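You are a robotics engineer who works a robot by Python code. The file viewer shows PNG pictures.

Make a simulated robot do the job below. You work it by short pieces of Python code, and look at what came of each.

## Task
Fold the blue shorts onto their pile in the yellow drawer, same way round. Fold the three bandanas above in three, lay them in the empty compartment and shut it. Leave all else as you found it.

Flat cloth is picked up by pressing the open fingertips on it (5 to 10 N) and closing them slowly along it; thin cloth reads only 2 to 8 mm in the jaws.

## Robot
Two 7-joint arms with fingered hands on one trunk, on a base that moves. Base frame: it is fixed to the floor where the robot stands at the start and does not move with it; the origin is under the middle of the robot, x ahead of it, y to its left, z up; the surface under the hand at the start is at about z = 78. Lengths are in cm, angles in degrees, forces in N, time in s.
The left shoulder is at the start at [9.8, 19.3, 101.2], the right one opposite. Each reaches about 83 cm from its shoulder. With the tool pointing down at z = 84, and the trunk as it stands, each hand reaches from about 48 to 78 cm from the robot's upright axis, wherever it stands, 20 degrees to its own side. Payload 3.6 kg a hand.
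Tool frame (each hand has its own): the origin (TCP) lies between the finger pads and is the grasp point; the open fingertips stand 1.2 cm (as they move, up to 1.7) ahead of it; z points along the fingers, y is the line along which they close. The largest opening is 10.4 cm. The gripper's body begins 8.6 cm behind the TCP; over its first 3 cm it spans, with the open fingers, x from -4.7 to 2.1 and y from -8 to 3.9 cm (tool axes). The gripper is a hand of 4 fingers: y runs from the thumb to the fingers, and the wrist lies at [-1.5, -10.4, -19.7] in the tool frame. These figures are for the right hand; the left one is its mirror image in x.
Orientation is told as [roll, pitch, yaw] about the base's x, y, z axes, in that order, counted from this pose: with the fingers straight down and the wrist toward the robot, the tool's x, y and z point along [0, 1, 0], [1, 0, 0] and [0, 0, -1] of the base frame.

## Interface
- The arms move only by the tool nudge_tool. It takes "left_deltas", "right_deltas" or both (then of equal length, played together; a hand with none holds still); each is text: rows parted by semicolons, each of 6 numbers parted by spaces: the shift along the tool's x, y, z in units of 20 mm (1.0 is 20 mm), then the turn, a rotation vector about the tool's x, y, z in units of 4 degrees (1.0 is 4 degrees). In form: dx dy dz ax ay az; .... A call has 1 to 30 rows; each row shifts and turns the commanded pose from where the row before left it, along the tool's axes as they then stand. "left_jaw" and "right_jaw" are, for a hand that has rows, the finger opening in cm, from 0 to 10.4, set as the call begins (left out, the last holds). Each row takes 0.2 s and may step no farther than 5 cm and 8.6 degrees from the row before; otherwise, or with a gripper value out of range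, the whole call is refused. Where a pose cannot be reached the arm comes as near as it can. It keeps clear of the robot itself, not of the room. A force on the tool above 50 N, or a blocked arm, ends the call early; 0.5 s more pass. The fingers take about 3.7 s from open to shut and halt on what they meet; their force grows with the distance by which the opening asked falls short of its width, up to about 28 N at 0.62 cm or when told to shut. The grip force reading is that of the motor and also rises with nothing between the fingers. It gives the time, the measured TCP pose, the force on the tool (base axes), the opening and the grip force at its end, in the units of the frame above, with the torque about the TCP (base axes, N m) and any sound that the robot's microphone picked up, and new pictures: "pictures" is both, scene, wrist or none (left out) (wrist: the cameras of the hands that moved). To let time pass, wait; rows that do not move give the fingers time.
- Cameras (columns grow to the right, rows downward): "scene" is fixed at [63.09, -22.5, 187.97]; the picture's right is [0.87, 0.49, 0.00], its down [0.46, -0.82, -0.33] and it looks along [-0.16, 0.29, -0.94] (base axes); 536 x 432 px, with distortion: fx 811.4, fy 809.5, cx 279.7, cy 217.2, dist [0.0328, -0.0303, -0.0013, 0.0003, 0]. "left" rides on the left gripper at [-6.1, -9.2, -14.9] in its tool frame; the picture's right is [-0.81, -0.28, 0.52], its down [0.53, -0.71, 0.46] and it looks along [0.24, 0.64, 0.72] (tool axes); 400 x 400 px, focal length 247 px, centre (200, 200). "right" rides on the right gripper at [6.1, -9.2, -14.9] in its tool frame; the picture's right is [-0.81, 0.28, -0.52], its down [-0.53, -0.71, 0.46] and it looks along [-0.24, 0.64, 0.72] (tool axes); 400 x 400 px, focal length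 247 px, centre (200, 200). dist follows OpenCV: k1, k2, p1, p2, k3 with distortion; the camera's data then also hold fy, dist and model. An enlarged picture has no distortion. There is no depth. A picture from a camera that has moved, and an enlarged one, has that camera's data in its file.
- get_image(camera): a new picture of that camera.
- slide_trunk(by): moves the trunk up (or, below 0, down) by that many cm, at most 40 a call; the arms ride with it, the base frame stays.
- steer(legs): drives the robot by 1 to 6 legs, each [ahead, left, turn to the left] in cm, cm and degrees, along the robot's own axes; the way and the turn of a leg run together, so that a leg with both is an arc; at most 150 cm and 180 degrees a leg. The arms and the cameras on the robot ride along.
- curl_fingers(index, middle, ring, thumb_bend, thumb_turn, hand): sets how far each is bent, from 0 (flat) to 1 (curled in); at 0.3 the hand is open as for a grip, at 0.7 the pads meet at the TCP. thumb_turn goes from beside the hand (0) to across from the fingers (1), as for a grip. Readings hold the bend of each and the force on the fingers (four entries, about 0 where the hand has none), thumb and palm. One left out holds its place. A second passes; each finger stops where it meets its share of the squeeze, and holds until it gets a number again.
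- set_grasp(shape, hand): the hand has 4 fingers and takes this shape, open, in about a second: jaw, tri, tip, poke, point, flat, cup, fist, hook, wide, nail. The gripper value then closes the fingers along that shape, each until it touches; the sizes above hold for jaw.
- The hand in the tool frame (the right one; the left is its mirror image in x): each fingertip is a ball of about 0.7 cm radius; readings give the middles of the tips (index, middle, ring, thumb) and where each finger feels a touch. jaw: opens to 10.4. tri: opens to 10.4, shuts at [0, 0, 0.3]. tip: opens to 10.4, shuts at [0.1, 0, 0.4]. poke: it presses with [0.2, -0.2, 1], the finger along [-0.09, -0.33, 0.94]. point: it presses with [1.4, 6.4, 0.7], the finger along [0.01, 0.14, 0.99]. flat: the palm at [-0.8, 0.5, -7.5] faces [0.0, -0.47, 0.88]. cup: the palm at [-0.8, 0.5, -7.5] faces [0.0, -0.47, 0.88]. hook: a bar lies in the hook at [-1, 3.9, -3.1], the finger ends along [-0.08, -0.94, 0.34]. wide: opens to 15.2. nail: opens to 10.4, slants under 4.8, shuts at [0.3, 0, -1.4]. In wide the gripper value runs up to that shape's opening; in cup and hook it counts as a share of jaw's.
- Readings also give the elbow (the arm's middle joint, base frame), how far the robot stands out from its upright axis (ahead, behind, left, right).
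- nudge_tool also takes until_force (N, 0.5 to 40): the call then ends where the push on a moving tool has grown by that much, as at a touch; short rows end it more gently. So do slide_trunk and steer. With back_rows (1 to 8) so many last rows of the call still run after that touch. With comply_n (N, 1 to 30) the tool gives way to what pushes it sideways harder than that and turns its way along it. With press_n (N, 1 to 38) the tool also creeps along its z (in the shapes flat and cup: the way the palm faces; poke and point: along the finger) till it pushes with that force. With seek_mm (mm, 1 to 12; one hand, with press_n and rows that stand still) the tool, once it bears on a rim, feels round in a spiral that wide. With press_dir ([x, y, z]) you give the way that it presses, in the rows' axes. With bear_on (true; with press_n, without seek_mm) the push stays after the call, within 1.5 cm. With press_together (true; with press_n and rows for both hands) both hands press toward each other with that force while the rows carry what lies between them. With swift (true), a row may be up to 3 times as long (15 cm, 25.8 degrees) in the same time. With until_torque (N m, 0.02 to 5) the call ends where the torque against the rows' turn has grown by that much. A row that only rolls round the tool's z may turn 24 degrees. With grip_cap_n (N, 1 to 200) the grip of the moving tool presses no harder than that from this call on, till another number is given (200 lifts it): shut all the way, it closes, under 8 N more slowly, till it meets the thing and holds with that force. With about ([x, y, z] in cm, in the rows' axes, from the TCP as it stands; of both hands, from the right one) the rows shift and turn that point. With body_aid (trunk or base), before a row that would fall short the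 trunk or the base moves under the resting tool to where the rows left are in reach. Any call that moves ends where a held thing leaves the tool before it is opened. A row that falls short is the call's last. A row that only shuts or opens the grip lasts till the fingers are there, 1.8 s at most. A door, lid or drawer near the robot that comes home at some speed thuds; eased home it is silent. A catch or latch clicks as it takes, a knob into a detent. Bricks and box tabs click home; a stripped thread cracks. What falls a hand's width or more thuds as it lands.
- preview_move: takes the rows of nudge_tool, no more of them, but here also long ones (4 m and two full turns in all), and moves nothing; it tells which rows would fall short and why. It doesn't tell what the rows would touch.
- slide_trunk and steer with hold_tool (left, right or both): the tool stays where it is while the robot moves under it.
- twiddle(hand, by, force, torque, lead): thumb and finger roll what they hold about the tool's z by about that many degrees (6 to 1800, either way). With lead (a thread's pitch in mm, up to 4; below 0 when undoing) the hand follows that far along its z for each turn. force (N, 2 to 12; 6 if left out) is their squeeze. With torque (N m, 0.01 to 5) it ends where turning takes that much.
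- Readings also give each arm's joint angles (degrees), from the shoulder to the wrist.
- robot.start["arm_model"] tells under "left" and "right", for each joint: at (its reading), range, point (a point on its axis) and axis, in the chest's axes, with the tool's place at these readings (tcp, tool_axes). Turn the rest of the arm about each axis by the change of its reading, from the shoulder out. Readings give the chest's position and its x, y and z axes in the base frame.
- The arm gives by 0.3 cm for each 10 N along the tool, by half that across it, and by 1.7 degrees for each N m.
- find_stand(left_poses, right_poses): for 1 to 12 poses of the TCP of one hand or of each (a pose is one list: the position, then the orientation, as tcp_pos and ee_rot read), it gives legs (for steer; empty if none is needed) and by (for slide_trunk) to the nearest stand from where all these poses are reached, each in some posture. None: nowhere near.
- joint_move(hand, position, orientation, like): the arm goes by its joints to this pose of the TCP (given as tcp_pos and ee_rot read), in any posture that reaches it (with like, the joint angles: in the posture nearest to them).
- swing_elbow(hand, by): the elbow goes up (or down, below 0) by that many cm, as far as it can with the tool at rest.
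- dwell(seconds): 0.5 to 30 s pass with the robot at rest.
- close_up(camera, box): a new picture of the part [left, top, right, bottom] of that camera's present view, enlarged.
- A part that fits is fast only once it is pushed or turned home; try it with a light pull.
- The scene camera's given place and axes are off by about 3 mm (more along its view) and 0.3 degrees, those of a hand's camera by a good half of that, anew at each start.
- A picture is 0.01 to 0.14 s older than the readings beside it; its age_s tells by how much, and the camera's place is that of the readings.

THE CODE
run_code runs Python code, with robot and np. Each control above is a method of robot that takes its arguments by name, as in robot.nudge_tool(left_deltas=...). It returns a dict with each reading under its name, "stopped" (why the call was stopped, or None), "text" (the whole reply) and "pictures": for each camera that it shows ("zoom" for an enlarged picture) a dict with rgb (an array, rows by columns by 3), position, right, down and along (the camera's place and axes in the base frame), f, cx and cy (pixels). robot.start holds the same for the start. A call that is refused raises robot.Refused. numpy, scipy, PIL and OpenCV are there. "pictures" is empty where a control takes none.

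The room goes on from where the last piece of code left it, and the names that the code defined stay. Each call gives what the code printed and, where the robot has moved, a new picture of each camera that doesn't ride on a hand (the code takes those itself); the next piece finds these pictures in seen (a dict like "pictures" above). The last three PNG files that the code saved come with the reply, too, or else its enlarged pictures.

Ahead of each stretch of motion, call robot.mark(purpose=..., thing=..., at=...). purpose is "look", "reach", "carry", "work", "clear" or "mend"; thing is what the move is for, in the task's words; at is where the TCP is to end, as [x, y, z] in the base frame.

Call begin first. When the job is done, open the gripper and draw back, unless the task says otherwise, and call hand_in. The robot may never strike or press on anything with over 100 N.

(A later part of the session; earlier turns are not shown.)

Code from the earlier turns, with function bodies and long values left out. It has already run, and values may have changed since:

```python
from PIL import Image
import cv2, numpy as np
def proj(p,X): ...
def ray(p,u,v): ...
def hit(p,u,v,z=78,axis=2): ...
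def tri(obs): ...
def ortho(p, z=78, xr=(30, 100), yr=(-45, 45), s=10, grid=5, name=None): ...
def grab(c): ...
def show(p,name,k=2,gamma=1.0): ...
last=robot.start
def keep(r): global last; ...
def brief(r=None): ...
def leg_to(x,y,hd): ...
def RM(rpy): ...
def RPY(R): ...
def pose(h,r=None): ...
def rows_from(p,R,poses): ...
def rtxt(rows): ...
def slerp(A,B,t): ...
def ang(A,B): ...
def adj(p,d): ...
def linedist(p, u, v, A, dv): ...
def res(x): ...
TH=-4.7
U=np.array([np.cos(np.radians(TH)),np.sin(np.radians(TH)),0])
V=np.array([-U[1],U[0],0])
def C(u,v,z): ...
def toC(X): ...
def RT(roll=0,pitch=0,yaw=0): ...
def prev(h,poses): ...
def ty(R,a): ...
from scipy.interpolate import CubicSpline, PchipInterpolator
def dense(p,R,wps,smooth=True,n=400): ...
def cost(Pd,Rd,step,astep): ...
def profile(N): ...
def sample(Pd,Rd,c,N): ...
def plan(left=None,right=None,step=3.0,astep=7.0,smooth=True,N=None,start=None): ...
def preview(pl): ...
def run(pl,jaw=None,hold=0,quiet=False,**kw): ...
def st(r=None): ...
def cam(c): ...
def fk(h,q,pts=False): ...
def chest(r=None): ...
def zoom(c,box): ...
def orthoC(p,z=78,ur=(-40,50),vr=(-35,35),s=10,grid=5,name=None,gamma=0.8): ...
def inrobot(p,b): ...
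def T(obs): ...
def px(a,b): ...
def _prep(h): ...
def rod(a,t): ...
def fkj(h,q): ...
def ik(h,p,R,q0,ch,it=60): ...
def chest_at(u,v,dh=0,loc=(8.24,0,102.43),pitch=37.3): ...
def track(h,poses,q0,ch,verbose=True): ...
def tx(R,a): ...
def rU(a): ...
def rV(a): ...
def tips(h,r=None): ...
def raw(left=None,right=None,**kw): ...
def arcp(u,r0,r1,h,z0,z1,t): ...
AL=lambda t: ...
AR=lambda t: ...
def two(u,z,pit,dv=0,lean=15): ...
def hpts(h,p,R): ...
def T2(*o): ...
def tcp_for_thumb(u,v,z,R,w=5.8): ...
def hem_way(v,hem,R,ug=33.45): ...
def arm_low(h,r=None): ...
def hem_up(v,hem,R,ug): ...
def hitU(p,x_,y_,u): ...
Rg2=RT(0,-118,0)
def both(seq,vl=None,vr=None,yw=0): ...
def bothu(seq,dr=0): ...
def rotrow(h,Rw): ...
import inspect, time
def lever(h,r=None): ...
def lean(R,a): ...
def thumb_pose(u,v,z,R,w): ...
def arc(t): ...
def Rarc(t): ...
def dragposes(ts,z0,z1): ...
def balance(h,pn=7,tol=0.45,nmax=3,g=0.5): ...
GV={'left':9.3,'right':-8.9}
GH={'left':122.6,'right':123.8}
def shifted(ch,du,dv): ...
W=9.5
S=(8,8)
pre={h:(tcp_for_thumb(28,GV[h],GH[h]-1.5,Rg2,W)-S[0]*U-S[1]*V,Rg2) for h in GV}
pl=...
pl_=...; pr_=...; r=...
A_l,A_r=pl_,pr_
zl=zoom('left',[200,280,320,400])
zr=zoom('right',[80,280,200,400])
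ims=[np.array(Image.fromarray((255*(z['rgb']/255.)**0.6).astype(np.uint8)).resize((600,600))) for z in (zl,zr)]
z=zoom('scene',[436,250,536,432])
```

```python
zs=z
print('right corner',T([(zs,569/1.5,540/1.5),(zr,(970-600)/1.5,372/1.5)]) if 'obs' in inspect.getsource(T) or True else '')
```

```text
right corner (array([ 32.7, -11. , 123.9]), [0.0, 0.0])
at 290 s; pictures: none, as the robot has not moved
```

```python
pl=plan(left=[(tcp_for_thumb(33.0,9.3,121.0,Rg2,W),Rg2)],right=[(tcp_for_thumb(33.2,-8.8,122.3,Rg2,W),Rg2)],step=2)
r=run(pl);print(tips('left')[3],tips('right')[3])
zl2=zoom('left',[180,230,320,370]); zr2=zoom('right',[80,230,220,370])
def pair(a,b,name='z.png',g=0.6,s=600):
    ims=[np.array(Image.fromarray((255*(z['rgb']/255.)**g).astype(np.uint8)).resize((s,s))) for z in (a,b)]
    Image.fromarray(np.hstack(ims)).save(name)
pair(zl2,zr2)
z=zoom('scene',[436,250,536,432]); show(z,'z2.png',1.5,0.7)
```

```text
t 291.2 base [-1.54, 7.46, -5.1] trunk [-34.0, 19.6] stopped: None
  left uvz [ 30.09   9.3  125.85] rpy [179.8 -62.2 180. ] F [-0.1, -0.4, -0.2] w 9.44 gf 0.0 q [95, 14, -40, 65, -118, -48, 140]
  right uvz [ 30.33  -8.83 127.15] rpy [-179.9  -62.   179.6] F [0.4, -0.2, -0.4] w 9.55 gf 0.0 q [114, 17, -78, 60, -84, -68, 134]
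  >> left joints allow a turn about the tool's z of: [300.0, -180.0] | right joints allow a turn about the tool's z of: [140.0, -130.0] | stops so far: 1
[ 32.94   9.34 121.16] [ 33.15  -8.85 122.41]
at 291 s; pictures: scene, z.png, z2.png
```

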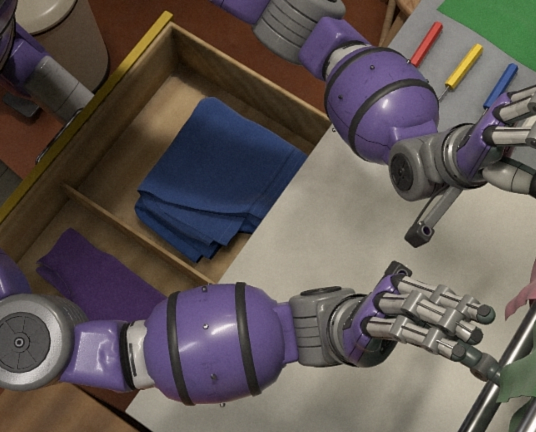

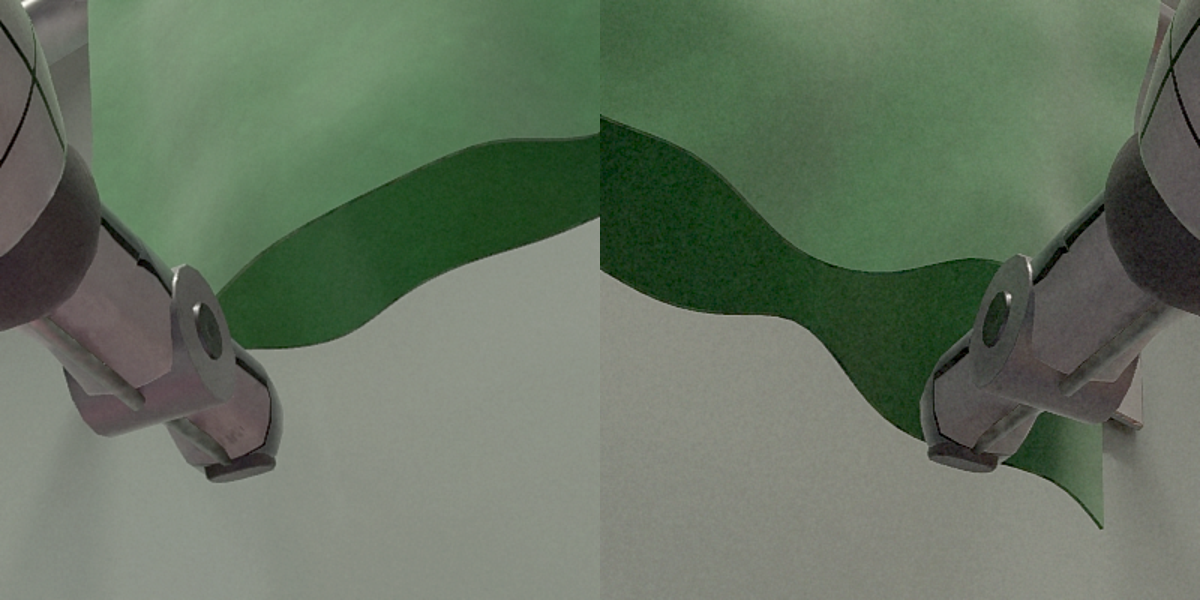

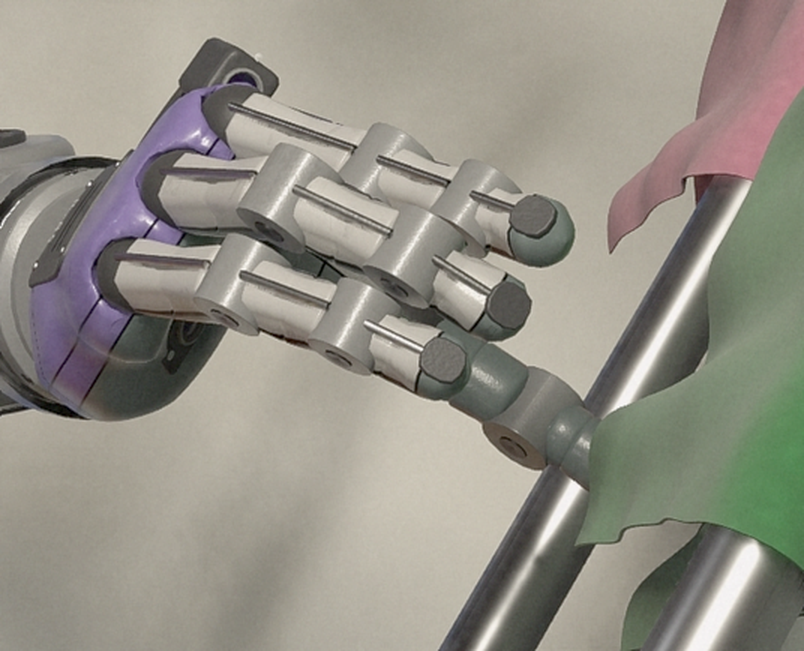

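```python
def curve3(p2,pts2,p1,pts1,k=1.5,zr_=(119,128)):
    c=np.array(pts1,float)/k;t=np.r_[0,np.cumsum(np.linalg.norm(np.diff(c,axis=0),axis=1))]
    cc=PchipInterpolator(t,c)(np.linspace(0,t[-1],400));out=[]
    for x,y in pts2:
        zs_=np.arange(*zr_,0.02);X=np.array([hit(p2,x/k,y/k,z) for z in zs_]);uv,_=proj(p1,X)
        d=np.linalg.norm(uv[:,None]-cc[None],axis=2).min(1);i=d.argmin();out.append((toC(X[i]).round(1).tolist(),round(d[i],1)))
    return out
print('L front',curve3(zl2,[(218,293),(240,268),(270,245),(330,212),(400,178)],zl,[(165,382),(230,372),(290,341),(330,305),(370,268),(440,232),(520,193),(600,158)]))
print('L back',curve3(zl2,[(245,348),(300,345),(350,330),(400,298)],zl,[(290,341),(360,339),(420,333),(470,315),(530,280),(600,255)]))
print('R front',curve3(zr2,[(400,262),(360,259),(300,271),(250,270)],zr,[(0,264),(60,284),(120,284),(200,268),(250,277),(290,310),(320,345),(370,372)]))
print('R back',curve3(zr2,[(503,528),(460,483),(410,466),(320,440),(260,385)],zr,[(0,337),(40,362),(100,428),(160,462),(240,482),(300,503),(349,546)]))
print('L corner ray',[hitU(zl,165/1.5,382/1.5,u) for u in (32.5,33,33.5)])
```

```text
L front [([32.0, 8.6, 122.2], np.float64(0.3)), ([31.9, 8.1, 122.2], np.float64(0.1)), ([31.9, 7.6, 122.4], np.float64(0.4)), ([31.9, 6.6, 122.5], np.float64(0.3)), ([32.2, 5.5, 122.7], np.float64(0.1))]
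L back [([34.9, 9.7, 123.8], np.float64(0.1)), ([35.4, 8.9, 123.8], np.float64(0.1)), ([35.3, 7.9, 123.5], np.float64(0.2)), ([35.0, 6.9, 123.4], np.float64(0.2))]
R front [([32.4, -8.3, 124.2], np.float64(0.1)), ([32.6, -7.7, 124.1], np.float64(0.0)), ([33.1, -7.1, 123.9], np.float64(0.2)), ([33.5, -6.4, 123.9], np.float64(0.1))]
R back [([35.1, -12.2, 123.0], np.float64(0.1)), ([34.6, -11.0, 123.0], np.float64(0.2)), ([34.9, -10.3, 123.2], np.float64(0.1)), ([35.3, -8.9, 123.3], np.float64(0.3)), ([34.8, -7.5, 123.2], np.float64(0.1))]
L corner ray [array([ 32.5,  11.5, 122.5]), array([ 33. ,  11.8, 122.9]), array([ 33.5,  12. , 123.2])]
at 291 s; pictures: none, as the robot has not moved
```

```python
pl=plan(left=[(tcp_for_thumb(33.55,9.3,121.6,Rg2,W),Rg2),(tcp_for_thumb(33.6,9.3,124.45,Rg2,W),Rg2)],right=[(tcp_for_thumb(33.65,-8.85,123.2,Rg2,W),Rg2),(tcp_for_thumb(33.7,-8.85,126.4,Rg2,W),Rg2)],N=6)
r=run(pl);print(tips('left')[3],tips('right')[3])
a=zoom('left',[160,210,320,370]); b=zoom('right',[80,210,240,370]); pair(a,b)
```

```text
t 293.0 base [-1.54, 7.46, -5.1] trunk [-34.0, 19.6] stopped: None
  left uvz [ 30.81   9.3  129.3 ] rpy [-179.9  -61.6 -179.8] F [-0.1, -0.4, -0.2] w 9.44 gf 0.0 q [100, 12, -40, 62, -117, -46, 140]
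  right uvz [ 30.88  -8.82 131.22] rpy [-180.   -62.  -179.8] F [0.3, 0.0, -0.3] w 9.55 gf 0.0 q [118, 15, -76, 58, -83, -63, 134]
  >> left joints allow a turn about the tool's z of: [300.0, -180.0] | right joints allow a turn about the tool's z of: [140.0, -120.0] | stops so far: 1
[ 33.71   9.35 124.64] [ 33.7   -8.81 126.48]
at 293 s; pictures: scene, z.png
```

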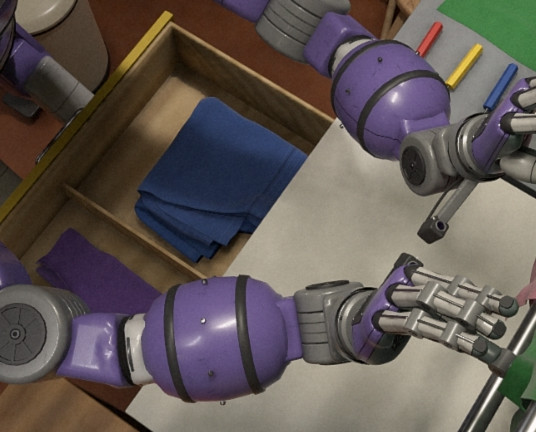

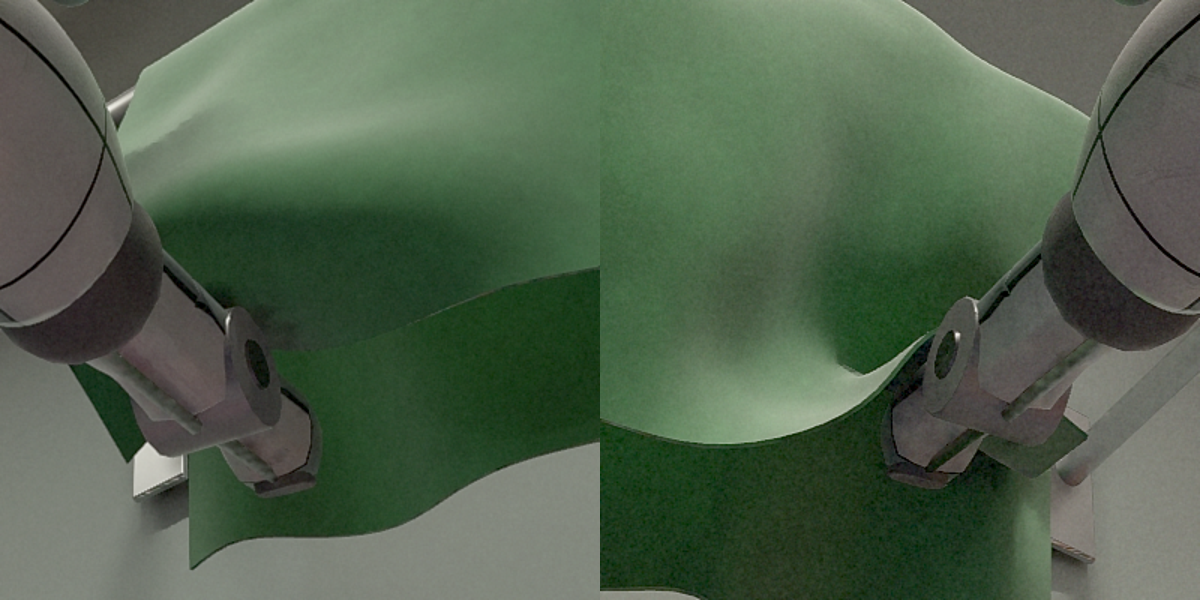

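```python
th0={'left':np.array([33.6,9.3,124.45]),'right':np.array([33.7,-8.85,126.4])}
dth={'left':np.array([-2.0,0,-0.8]),'right':np.array([-1.8,0,-0.6])}
def closing(th,d,w0,w1,n,nshift):
    out=[]
    for k in range(1,n+1):
        w_=max(w1,w0-0.56*k);f=min(1,k/nshift);f=f*f*(3-2*f)
        out.append((tcp_for_thumb(*(th+d*f),Rg2,w_),Rg2))
    return out
r=run({h:closing(th0[h],dth[h],9.5,3.3,11,6) for h in th0},jaw={'left':3.3,'right':3.3})
print(tips('left'),tips('right'))
a=zoom('left',[140,180,320,360]); b=zoom('right',[80,180,260,360]); pair(a,b)
```

```text
t 296.2 base [-1.54, 7.46, -5.1] trunk [-34.0, 19.6] stopped: None
  left uvz [ 30.17   9.27 125.71] rpy [179.9 -62.3 179.9] F [-0.2, -0.4, -0.1] w 3.16 gf 0.1 q [95, 14, -41, 65, -118, -48, 140]
  right uvz [ 30.48  -8.82 127.94] rpy [-179.8  -61.9 -180. ] F [0.1, 0.0, -0.4] w 3.2 gf 0.2 q [115, 17, -79, 60, -83, -67, 134]
  >> left joints allow a turn about the tool's z of: [300.0, -180.0] | right joints allow a turn about the tool's z of: [140.0, -130.0] | stops so far: 1
[[ 29.43   8.61 127.92]
 [ 29.37  10.42 128.07]
 [ 29.06  11.97 127.95]
 [ 31.47   9.23 123.74]] [[ 29.77  -8.18 130.19]
 [ 29.8   -9.93 130.13]
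 [ 29.45 -11.51 130.1 ]
 [ 31.96  -8.8  125.94]]
at 297 s; pictures: scene, z.png
```

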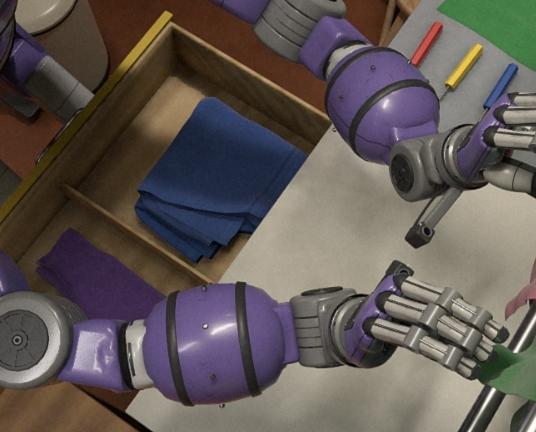

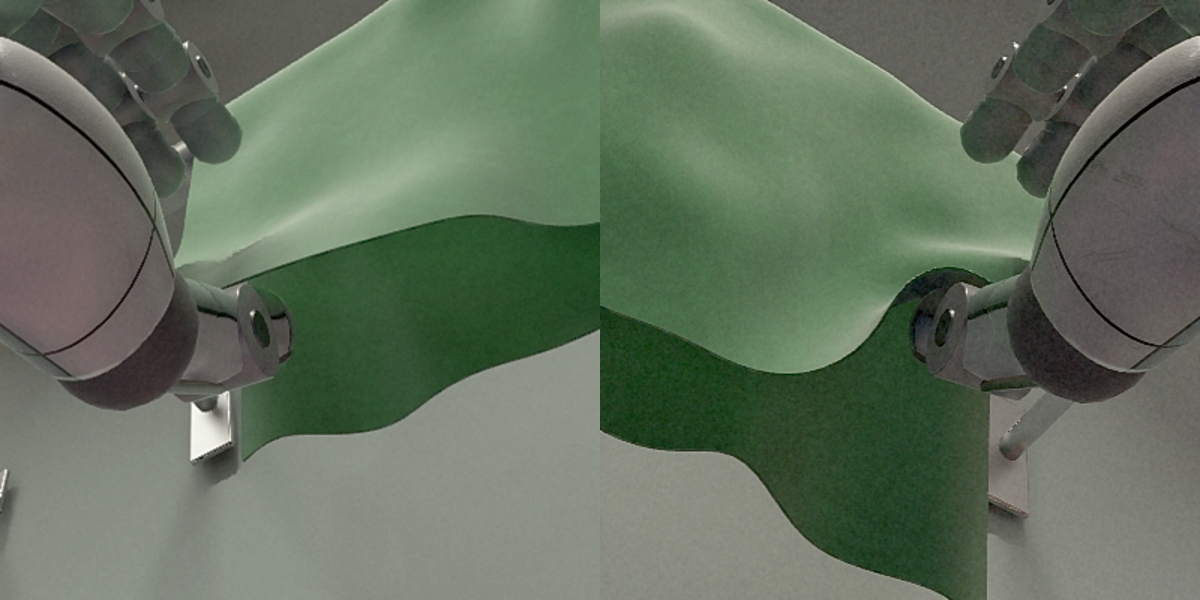

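```python
r=run({h:closing(th0[h]+dth[h],np.zeros(3),3.3,0,6,1) for h in th0},jaw={'left':0,'right':0},hold=2,grip_cap_n=16)
print(tips('left'),tips('right'))
a=zoom('left',[140,180,320,360]); b=zoom('right',[80,180,260,360]); pair(a,b)
```

```text
t 298.8 base [-1.54, 7.46, -5.1] trunk [-34.0, 19.6] stopped: None
  left uvz [ 30.94   9.3  124.31] rpy [-179.9  -62.  -180. ] F [-0.2, -0.4, 0.0] w 0.0 gf 16.1 q [96, 13, -42, 60, -119, -51, 143]
  right uvz [ 31.21  -8.89 126.38] rpy [-179.9  -62.  -179.9] F [0.1, -0.1, -0.3] w 0.0 gf 15.9 q [114, 15, -80, 56, -84, -68, 137]
  >> left joints allow a turn about the tool's z of: [300.0, -180.0] | right joints allow a turn about the tool's z of: [130.0, -130.0] | stops so far: 1
[[ 31.23   8.12 124.53]
 [ 31.26  10.41 124.5 ]
 [ 30.9   11.94 124.28]
 [ 31.49   9.29 124.03]] [[ 31.5   -8.1  126.81]
 [ 31.48 -10.05 126.82]
 [ 31.29 -11.57 126.29]
 [ 31.76  -9.03 126.1 ]]
at 299 s; pictures: scene, z.png
```

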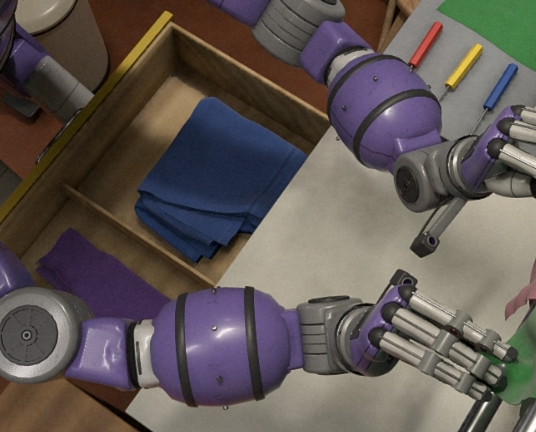

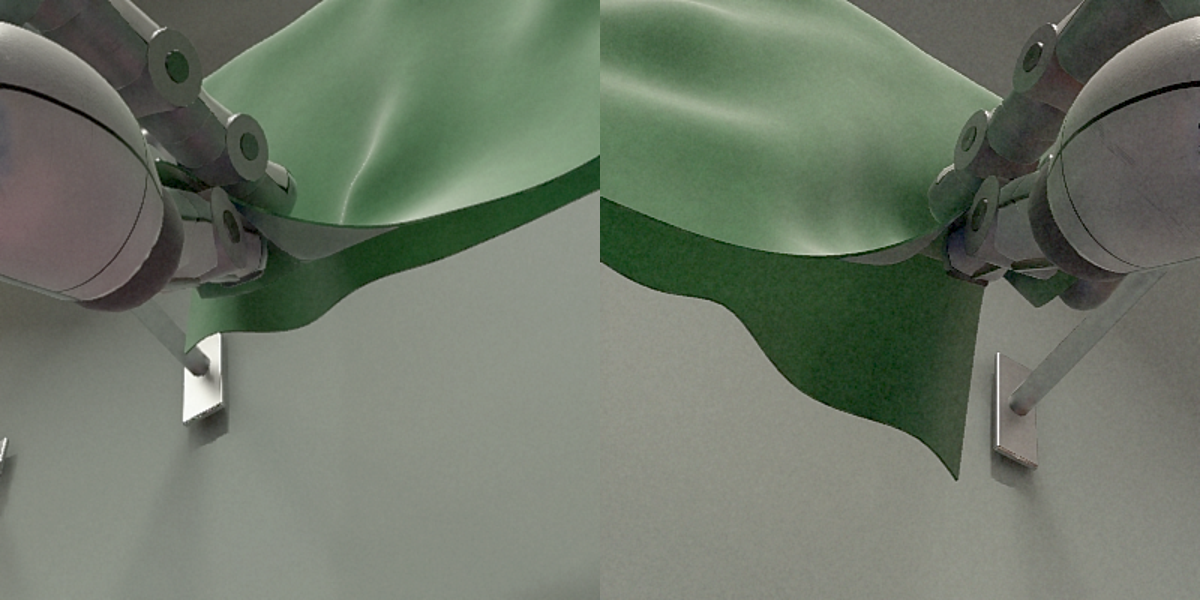

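```python
VL,VR=9.9,-9.8
pl=plan(left=[(C(26,9.5,125.3),RT(0,-116,0)),(C(16,VL,126.5),RT(0,-108,0)),(C(8,VL,127),RT(0,-97,0))],right=[(C(26,-9.2,126.3),RT(0,-116,0)),(C(16,VR,126.5),RT(0,-108,0)),(C(8,VR,127),RT(0,-97,0))],step=2.0,astep=6)
t=preview(pl);print(len(pl['left']),t)
for h in GV:
    o=track(h,pl[h],last[h+'_joint angles'],chest(),verbose=False);print(h,max(x[1] for x in o),[x[0].round().astype(int).tolist() for x in o[::4]],o[-1][0].round())
```

```text
14 every row is in reach
left 5.4775093685414274e-05 [[96, 15, -45, 64, -114, -51, 140], [85, 21, -37, 93, -99, -40, 116], [75, 22, -29, 117, -70, -36, 80], [77, 27, -32, 138, -40, -55, 53]] [ 78.  28. -32. 139. -38. -58.  51.]
right 5.7834006006500516e-05 [[114, 17, -79, 60, -84, -68, 135], [110, 29, -76, 90, -75, -68, 115], [107, 37, -73, 114, -62, -71, 96], [109, 40, -69, 135, -43, -81, 77]] [109.  40. -69. 137. -41. -82.  75.]
at 299 s; pictures: scene
```

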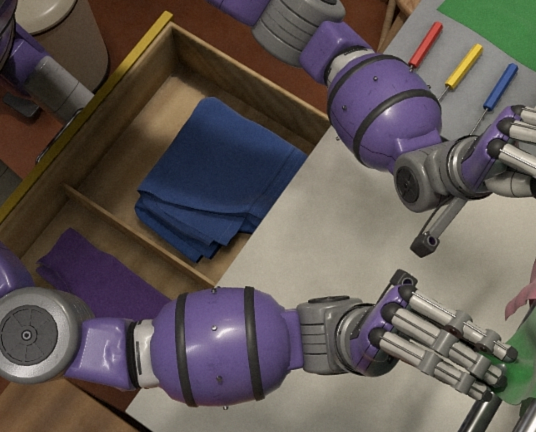

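```python
robot.mark(purpose='carry',thing='green bandana',at=C(8,VR,127).tolist())
r=run(pl)
pl_=cam('left');pr_=cam('right');pair(pl_,pr_,g=0.7)
```

```text
t 302.4 base [-1.54, 7.46, -5.1] trunk [-34.0, 19.6] stopped: None
  left uvz [  7.99   9.94 126.95] rpy [ 179.5  -82.9 -179.4] F [-0.1, -0.5, -0.1] w 0.0 gf 15.9 q [75, 23, -28, 139, -37, -54, 46]
  right uvz [  7.98  -9.72 127.12] rpy [ 176.9  -83.  -177. ] F [0.4, 0.0, -0.1] w 0.0 gf 15.8 q [110, 40, -69, 137, -41, -83, 75]
  >> left joints allow a turn about the tool's z of: [160.0, -70.0] | right joints allow a turn about the tool's z of: [90.0, -170.0] | stops so far: 1
at 303 s; pictures: scene, z.png
```

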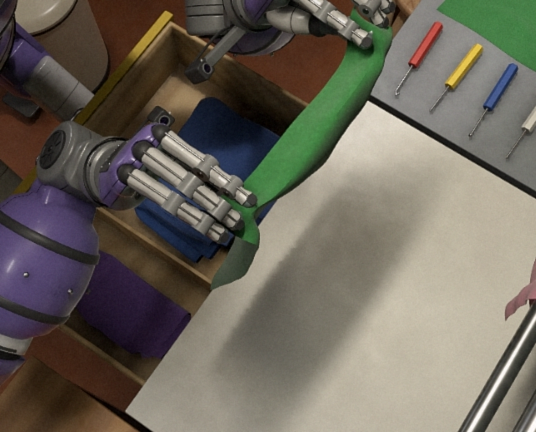

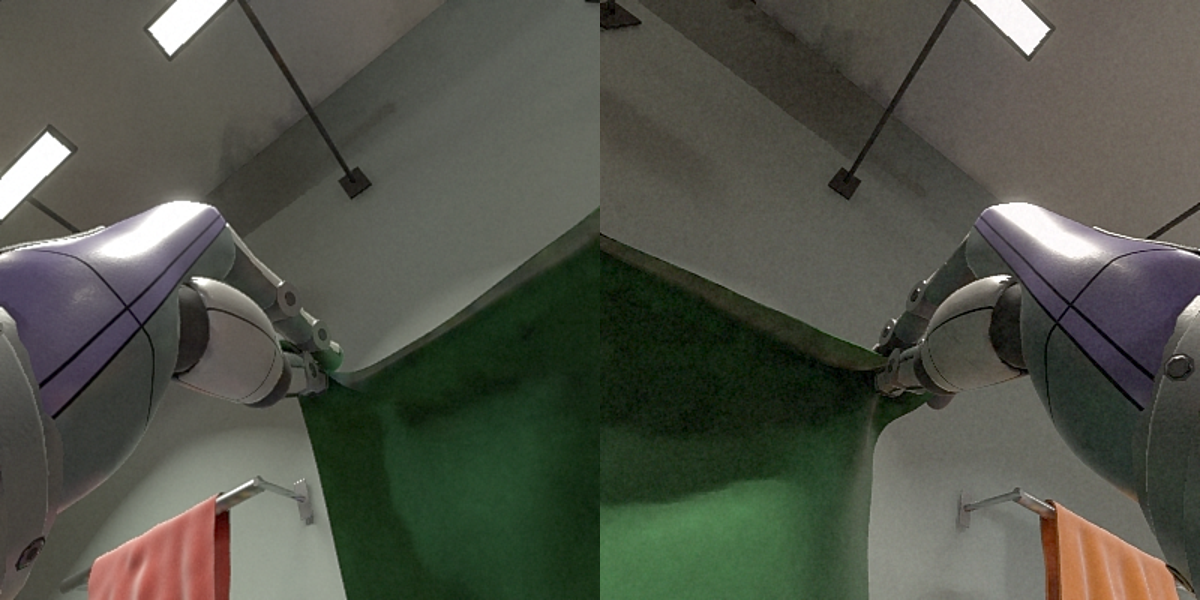

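```python
def sim(path,L=25.6,ell=1.5,mu=0.5,speed=9.0,dx=0.64,damp=5.0,snaps=False):
    # path: (u,z,pitch); strip clamped at the TCP along tool z, floor z=78
    P=np.array(path,float);s=np.r_[0,np.cumsum(np.maximum(np.linalg.norm(np.diff(P[:,:2],axis=0),axis=1),1e-3))];f=PchipInterpolator(s,P)
    n=int(round(L/dx));dx=L/n;g=981.;EA=2.5e6;B=g*ell**3;dt=2.6e-4
    x=np.zeros((n+2,2));x[:,0]=P[0,0]+0.3;x[:,1]=P[0,1]-dx*(np.arange(n+2)-1);v=np.zeros_like(x)
    T0=1.0;Tm=s[-1]/speed;N=int((T0+Tm+0.6)/dt);tt=np.arange(N)*dt
    ss=np.clip((tt-T0)/Tm,0,1)*s[-1];Q=f(ss);a=np.radians(-Q[:,2]);D=np.stack([np.sin(a),-np.cos(a)],1)
    out=[];nxt=0
    for i in range(N):
        x[1]=Q[i,:2];x[0]=Q[i,:2]-dx*D[i]
        e=x[1:]-x[:-1];l=np.hypot(e[:,0],e[:,1]);t=e/l[:,None]
        Fs=(EA*(l/dx-1))[:,None]*t
        th=np.arctan2(t[:-1,0]*t[1:,1]-t[:-1,1]*t[1:,0],(t[:-1]*t[1:]).sum(1));M=np.r_[0,B*th/dx,0]
        Qs=(M[1:]-M[:-1])/l;Fs=Fs-Qs[:,None]*np.stack([-t[:,1],t[:,0]],1)
        F=np.zeros_like(x);F[:-1]+=Fs;F[1:]-=Fs
        v+=dt*(F/dx-damp*v);v[:,1]-=g*dt
        pen=78.1-(x[:,1]+dt*v[:,1]);c=pen>0
        if c.any():
            dv=pen[c]/dt;v[c,1]+=dv;v[c,0]=np.sign(v[c,0])*np.maximum(abs(v[c,0])-mu*dv,0)
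        v[:2]=0;x+=dt*v
        if snaps and nxt<len(s) and tt[i]>=T0 and ss[i]>=s[nxt]-1e-6: out.append(x.copy());nxt+=1
    out.append(x.copy());return out
def turns(x):
    d=np.diff(x[1:,0]);idx=[i+2 for i in range(len(d)-1) if d[i]*d[i+1]<0]
    return [round(float(x[i,0]),1) for i in idx][::-1],round(float(x[-1,0]),1)
def draw(outs,name='sim.png',k=22):
    ims=[]
    for o in outs:
        im=np.full((int(31*k*0.6),int(34*k*0.6),3),255,np.uint8);kk=k*0.6
        for u in range(0,31,5): cv2.line(im,(int((u+2)*kk),0),(int((u+2)*kk),im.shape[0]),(225,225,225),1)
        for j,x in enumerate(o):
            pts=np.stack([(x[:,0]+2)*kk,(108-x[:,1])*kk],1).astype(np.int32);cv2.polylines(im,[pts],False,(200,0,0) if j==len(o)-1 else (0,120,200),1)
        ims.append(im)
    Image.fromarray(np.hstack(ims)).save(name)
rec=[(5,105,-32),(7,102.8,-27),(11.5,100,-24),(17,95.5,-22),(21.5,90.5,-20),(24,87.8,-18),(24.8,85.8,-20),(22.5,84.2,-27),(19.6,82.4,-33),(17.9,80.9,-35)]
t0=time.time();outs=[]
for ell in (1.2,1.6,2.0):
    o=sim(rec,ell=ell,snaps=True);outs.append(o);print(ell,turns(o[-1]),round(time.time()-t0,1))
draw(outs)
```

```text
1.2 ([23.0], 5.2) 2.1
1.6 ([23.8], 5.5) 3.6
2.0 ([23.9], 5.8) 5.0
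at 303 s; pictures: sim.png
```

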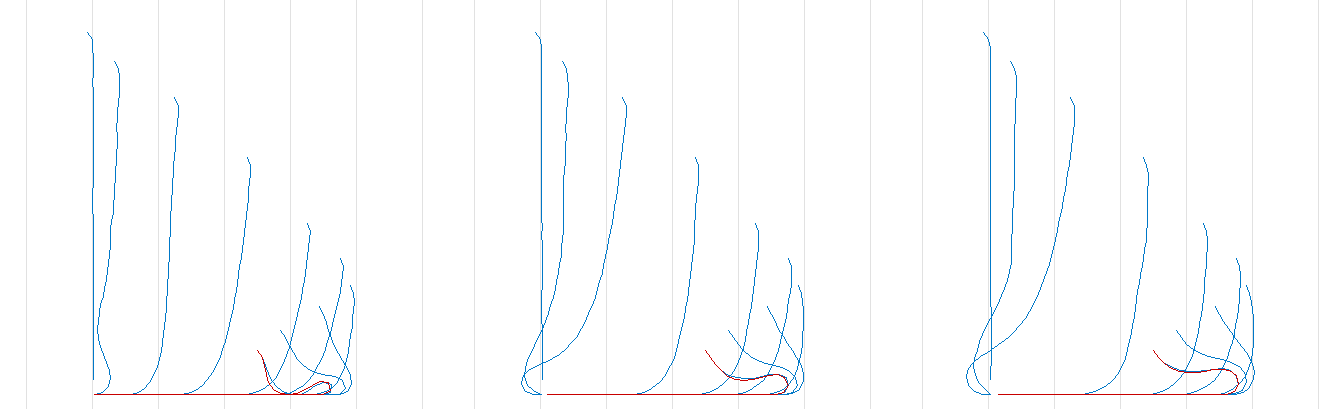

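```python
zp=[(22,105.5,-30),(20,103.6,-28),(16,102.6,-26),(11.5,100.6,-25),(7,98,-24),(4.8,95.8,-22),(6.3,93.6,-20),(10,91.6,-20),(13.5,89.8,-18),(15.6,87.9,-18),(16.4,85.8,-20),(14.1,84.2,-27),(11.2,82.4,-33),(9.3,80.9,-35)]
outs=[]
for L,ell,mu in ((25.6,1.4,0.5),(25.0,1.4,0.5),(26.2,1.4,0.5),(25.6,1.1,0.5),(25.6,1.9,0.5),(25.6,1.4,0.3),(25.6,1.4,0.9)):
    o=sim(zp,L=L,ell=ell,mu=mu,snaps=True);outs.append(o);print(L,ell,mu,turns(o[-1]))
draw([outs[0],outs[3],outs[4]])
```

```text
25.6 1.4 0.5 ([8.4, 15.5], 17.5)
25.0 1.4 0.5 ([8.3, 15.5], 16.7)
26.2 1.4 0.5 ([8.5, 15.4], 18.3)
25.6 1.1 0.5 ([8.2, 15.5], 17.4)
25.6 1.9 0.5 ([8.3, 15.5], 17.6)
25.6 1.4 0.3 ([8.1, 15.6], 16.7)
25.6 1.4 0.9 ([8.7, 15.2], 18.4)
at 303 s; pictures: sim.png
```

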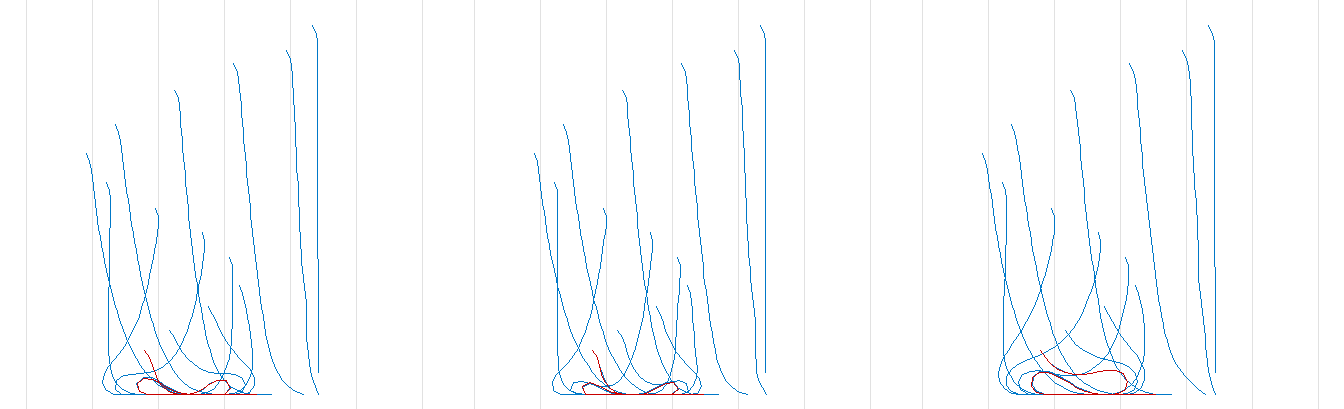

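```python
def zpath(tail,far):
    a=tail-17.5;b=far-15.5
    return [(u+a,z,p_) for u,z,p_ in [(22,105.5,-30),(20,103.6,-28),(16,102.6,-26),(11.5,100.6,-25),(7.6,98.2,-24),(5.8,95.8,-22)]]+[(6.3+0.4*a+0.6*b-0.3,93.6,-20)]+[(u+b,z,p_) for u,z,p_ in [(9.6,91.4,-20),(13.3,89.5,-18),(15.6,87.7,-18),(16.4,85.6,-20),(14.3,84.0,-27),(11.7,82.3,-33),(9.9,80.9,-35)]]
outs=[]
for L,ell,mu in ((25.6,1.4,0.5),(25.0,1.4,0.5),(26.2,1.4,0.5),(25.6,1.1,0.5),(25.6,1.9,0.5)):
    o=sim(zpath(15,15),L=L,ell=ell,mu=mu,snaps=True);outs.append(o);print(L,ell,mu,turns(o[-1]),'tail at reversal',o[5][-1,0].round(1))
draw([outs[0],outs[3],outs[4]]);print(np.round(zpath(15,15),1).tolist())
```

```text
25.6 1.4 0.5 ([6.9, 15.0], 15.3) tail at reversal 15.3
25.0 1.4 0.5 ([6.8, 15.0], 14.5) tail at reversal 14.5
26.2 1.4 0.5 ([7.0, 15.0], 16.2) tail at reversal 16.2
25.6 1.1 0.5 ([6.5, 14.8], 15.2) tail at reversal 15.2
25.6 1.9 0.5 ([7.0, 15.5], 15.5) tail at reversal 15.5
[[19.5, 105.5, -30.0], [17.5, 103.6, -28.0], [13.5, 102.6, -26.0], [9.0, 100.6, -25.0], [5.1, 98.2, -24.0], [3.3, 95.8, -22.0], [4.7, 93.6, -20.0], [9.1, 91.4, -20.0], [12.8, 89.5, -18.0], [15.1, 87.7, -18.0], [15.9, 85.6, -20.0], [13.8, 84.0, -27.0], [11.2, 82.3, -33.0], [9.4, 80.9, -35.0]]
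at 303 s; pictures: sim.png
```

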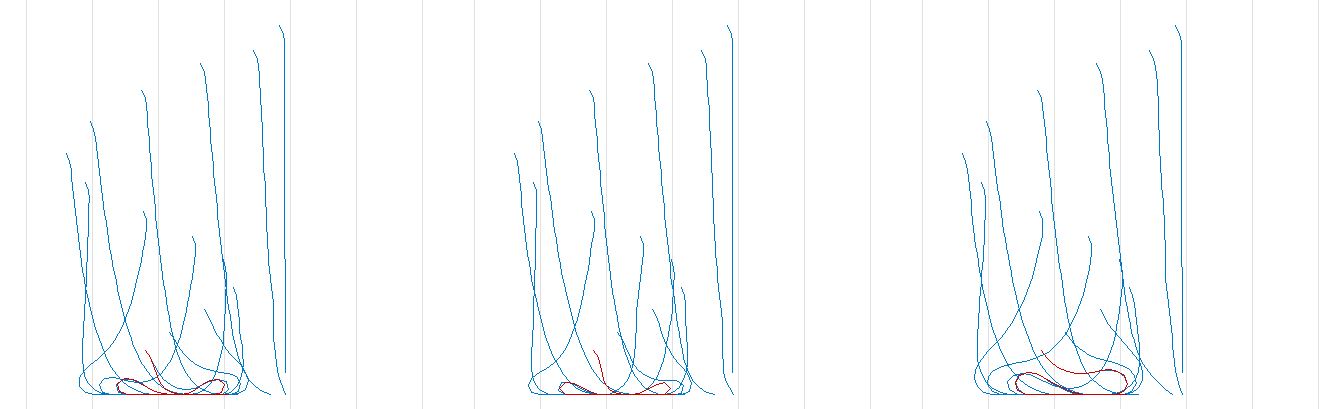

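```python
robot.mark(purpose='carry',thing='green bandana',at=C(19.5,-17.8,105.5).tolist())
r=keep(robot.steer(legs=[leg_to(-9.9,-0.05,TH)]));st()
vm=(toC(pose('left')[0])[1]+toC(pose('right')[0])[1])/2
VL,VR=vm+9.9,vm-9.9;print(VL,VR)
ZP=zpath(15,15)
pl=plan(**both([(9,119,-68),(17,110,-42),ZP[0]]),step=3.0,astep=7);print(preview(pl))
print(robot.preview_move(**{h+'_deltas':rtxt(rows_from(*pose(h),w)) for h,w in both([(9,119,-68),(17,110,-42)]+ZP).items()})['text'].split('\n')[0])
if 'every row' in preview(pl):
    r=run(pl,hold=2)
    pl_=cam('left');pr_=cam('right');pair(pl_,pr_,g=0.7)
```

```text
t 304.6 base [-9.98, -0.22, -5.0] trunk [-34.1, 19.6] stopped: None
  left uvz [  0.13   2.01 126.95] rpy [ 179.6  -82.9 -179.1] F [-0.1, -0.5, 0.0] w 0.0 gf 16.3 q [75, 23, -28, 139, -37, -54, 46]
  right uvz [  0.3  -17.61 127.07] rpy [ 177.8  -83.1 -177.5] F [0.3, 0.2, -0.1] w 0.0 gf 15.6 q [110, 40, -69, 136, -41, -83, 75]
2.0963877035856386 -17.703612296414363
every row is in reach
every row is in reach
t 308.0 base [-10.0, -0.25, -5.0] trunk [-34.1, 19.6] stopped: None
  left uvz [ 19.44   2.11 105.51] rpy [  0.  -29.9  -0.1] F [-0.2, -0.4, -0.2] w 0.0 gf 15.8 q [92, 17, -29, 94, 11, -80, 30]
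  right uvz [ 19.52 -17.71 105.51] rpy [  0.  -30.1   0. ] F [0.1, -0.1, 0.0] w 0.0 gf 15.8 q [113, 28, -65, 92, 25, -74, 58]
  >> left joints allow a turn about the tool's z of: [110.0, -70.0] | right joints allow a turn about the tool's z of: [100.0, -110.0] | stops so far: 1
at 308 s; pictures: scene, z.png
```

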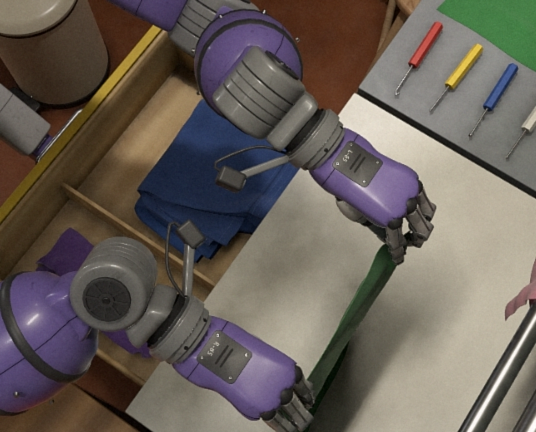

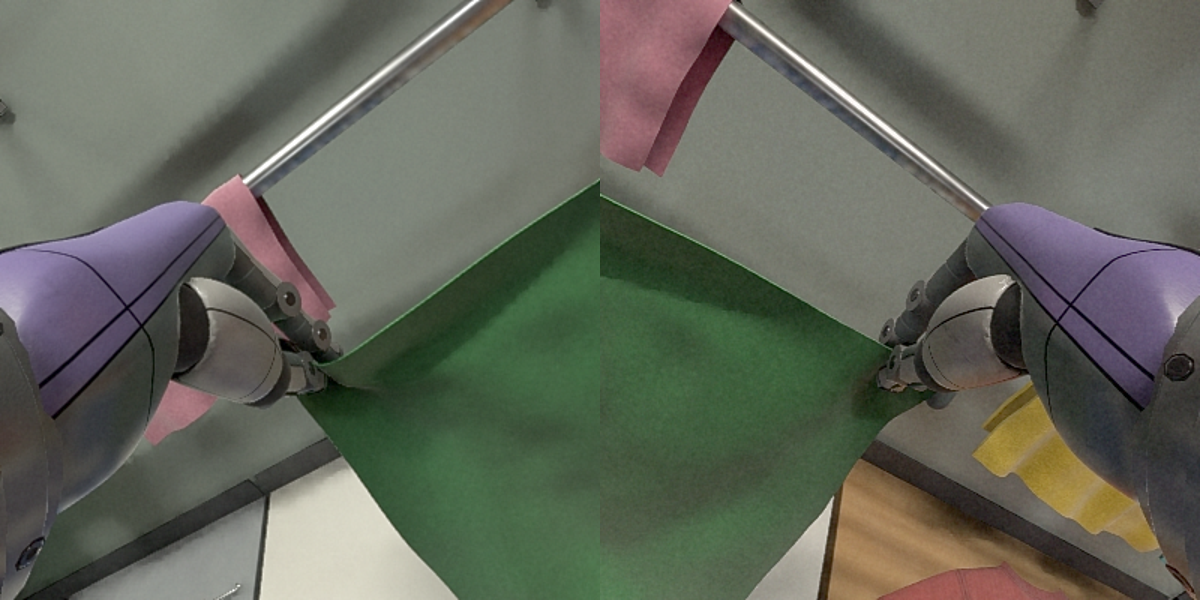

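```python
robot.mark(purpose='work',thing='green bandana: fold in three',at=C(9.4,VR,80.9).tolist())
pl=plan(**both(ZP[1:6]),step=1.7,astep=6)
r=run(pl)
ps=cam('scene'); a=orthoC(ps,78.2,(-2,28),(-26,12),22,name='o2.png',gamma=0.6)
pl_=cam('left');pr_=cam('right');pair(pl_,pr_,g=0.6)
```

```text
t 311.9 base [-10.0, -0.25, -5.0] trunk [-34.1, 19.6] stopped: None
  left uvz [ 3.41  2.05 95.75] rpy [  0.  -22.1  -0. ] F [0.0, -0.3, -0.3] w 0.0 gf 16.2 q [70, 25, -30, 130, 9, -99, 39]
  right uvz [  3.27 -17.72  95.79] rpy [ -0.2 -22.1   0.2] F [-0.1, 0.0, -0.1] w 0.0 gf 16.0 q [101, 39, -68, 128, 23, -94, 73]
  >> left joints allow a turn about the tool's z of: [240.0, -60.0] | right joints allow a turn about the tool's z of: [90.0, -240.0] | stops so far: 1
at 312 s; pictures: scene, o2.png, z.png
```

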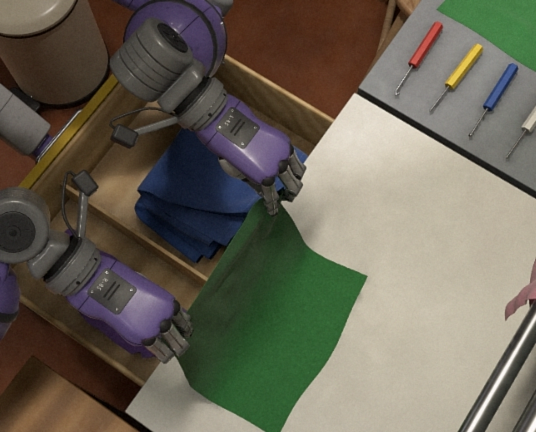

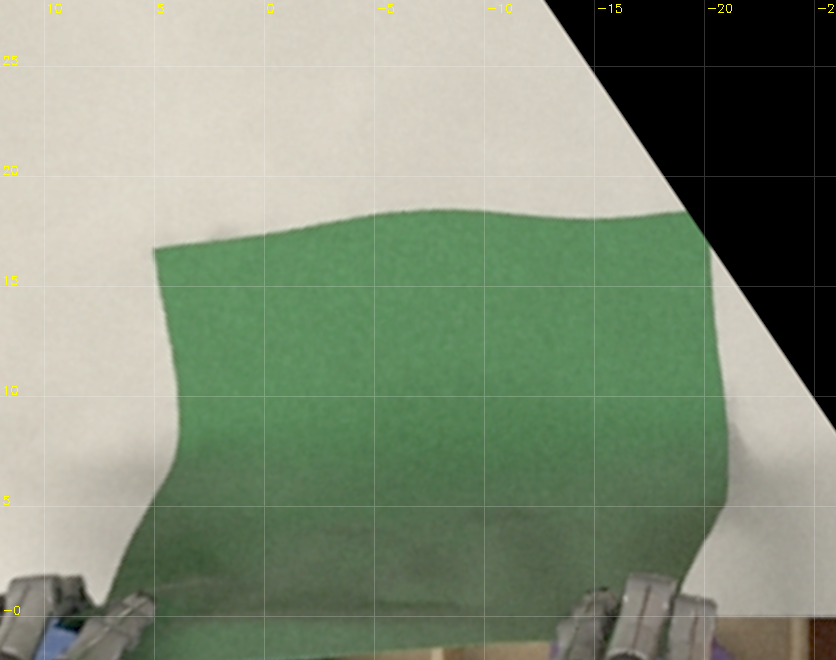

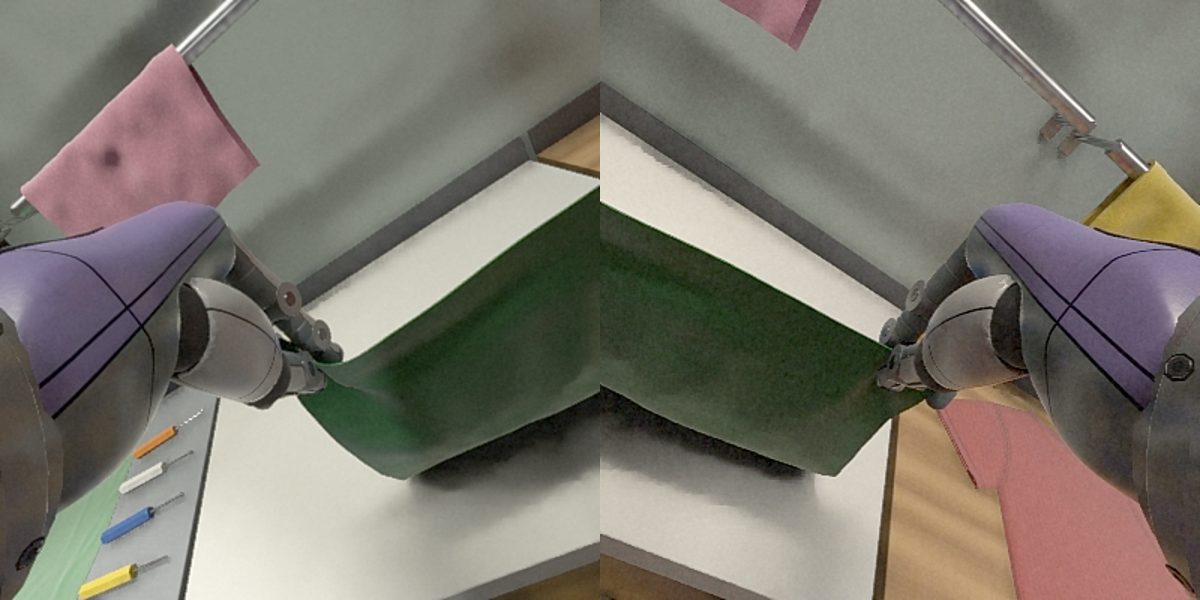

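```python
rays=[]
for nm,p_,pts in (('L',pl_,[(410,476),(500,432),(595,388)]),('R',pr_,[(230,474),(120,440),(5,388)])):
    for x,y in pts:
        a=toC(hit(p_,x/1.5,y/1.5,78));b=toC(hit(p_,x/1.5,y/1.5,83));rays.append((a,b));print(nm,a.round(1),b.round(1))
first=ZP[:6]
for L in (25.6,26.6,27.6):
    for mu in (0.5,1.2):
        x=sim(first,L=L,mu=mu)[-1]
        res=[]
        for a,b in rays:
            sl=(b[0]-a[0])/5;sel=x[:,1]<88
            res.append(round(float((x[sel,0]-sl*(x[sel,1]-78)).min()-a[0]),1))
        print(L,mu,'tail',x[-1,0].round(1),res)
```

```text
L [ 8.   3.6 78. ] [ 4.7  2.2 83. ]
L [ 8.1 -4.3 78. ] [ 4.8 -4.2 83. ]
L [  8.  -11.5  78. ] [  4.7 -10.2  83. ]
R [  9.6 -22.6  78. ] [  6.  -20.6  83. ]
R [  8.1 -13.   78. ] [  4.7 -12.7  83. ]
R [ 7.8 -4.2 78. ] [ 4.5 -5.5 83. ]
25.6 0.5 tail 15.2 [-0.2, -0.3, -0.3, -1.8, -0.3, -0.1]
25.6 1.2 tail 16.6 [1.4, 1.3, 1.4, -0.1, 1.4, 1.6]
26.6 0.5 tail 16.6 [0.2, 0.1, 0.1, -1.4, 0.1, 0.3]
26.6 1.2 tail 18.1 [2.0, 1.9, 2.0, 0.6, 2.0, 2.2]
27.6 0.5 tail 18.0 [0.7, 0.6, 0.7, -0.8, 0.7, 0.9]
27.6 1.2 tail 18.3 [1.2, 1.1, 1.1, -0.3, 1.1, 1.3]
at 312 s; pictures: none, as the robot has not moved
```

```python
def rest(far,dz):
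    b=far-18
    return [(u+b,z+dz*min(1,(z-80.9)/5),p_) for u,z,p_ in [(6.2,94.2,-20),(11.0,92.4,-20),(15.4,90.3,-18),(18.0,88.4,-18),(18.9,86.3,-20),(16.7,84.5,-27),(13.9,82.6,-33),(11.7,80.9,-35)]]
outs=[]
for L,ell,dz in ((27.8,1.4,0),(27.0,1.4,0),(27.8,1.4,0.6),(27.8,1.8,0)):
    o=sim(first+rest(17.9,dz),L=L,ell=ell,snaps=True);outs.append(o[5:]);print(L,ell,dz,turns(o[-1]))
draw([outs[0],outs[2],outs[3]])
```

```text
27.8 1.4 0 ([8.9, 17.7], 18.4)
27.0 1.4 0 ([8.7, 17.7], 17.2)
27.8 1.4 0.6 ([9.3, 18.0], 18.4)
27.8 1.8 0 ([9.1, 18.2], 18.1)
at 312 s; pictures: sim.png
```

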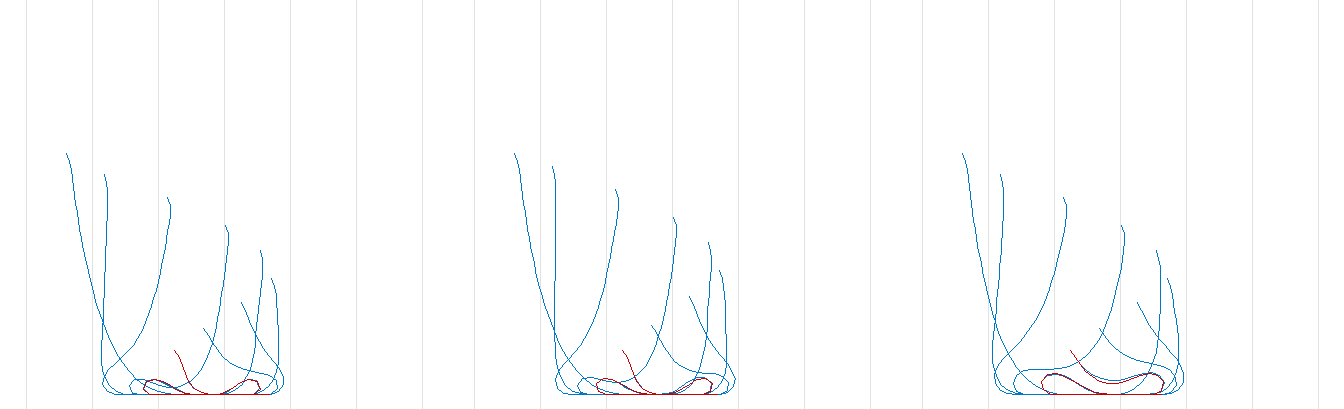

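```python
RS=rest(18.0,0.2)
r=run(plan(**both(RS[:5]),step=1.7,astep=6))
ps=cam('scene'); a=orthoC(ps,78.4,(-2,28),(-26,12),22,name='o2.png',gamma=0.6)
pl_=cam('left');pr_=cam('right');pair(pl_,pr_,g=0.6)
a=orthoC(pl_,78.6,(0,24),(-24,8),18,gamma=0.5);b=orthoC(pr_,78.6,(0,24),(-24,8),18,gamma=0.5);Image.fromarray(np.hstack([a,b])).save('o.png')
```

```text
t 315.2 base [-10.0, -0.25, -5.0] trunk [-34.1, 19.6] stopped: None
  left uvz [18.85  2.1  86.49] rpy [  0.1 -20.   -0.1] F [-0.1, -0.2, -0.2] w 0.0 gf 16.0 q [76, 17, -33, 88, 8, -68, 33]
  right uvz [ 18.84 -17.7   86.38] rpy [  0.1 -19.9  -0.1] F [-0.1, 0.0, 0.0] w 0.0 gf 15.8 q [98, 27, -71, 86, 19, -64, 64]
  >> left joints allow a turn about the tool's z of: [100.0, -80.0] | right joints allow a turn about the tool's z of: [90.0, -100.0] | stops so far: 1
at 315 s; pictures: scene, o2.png, z.png, o.png
```

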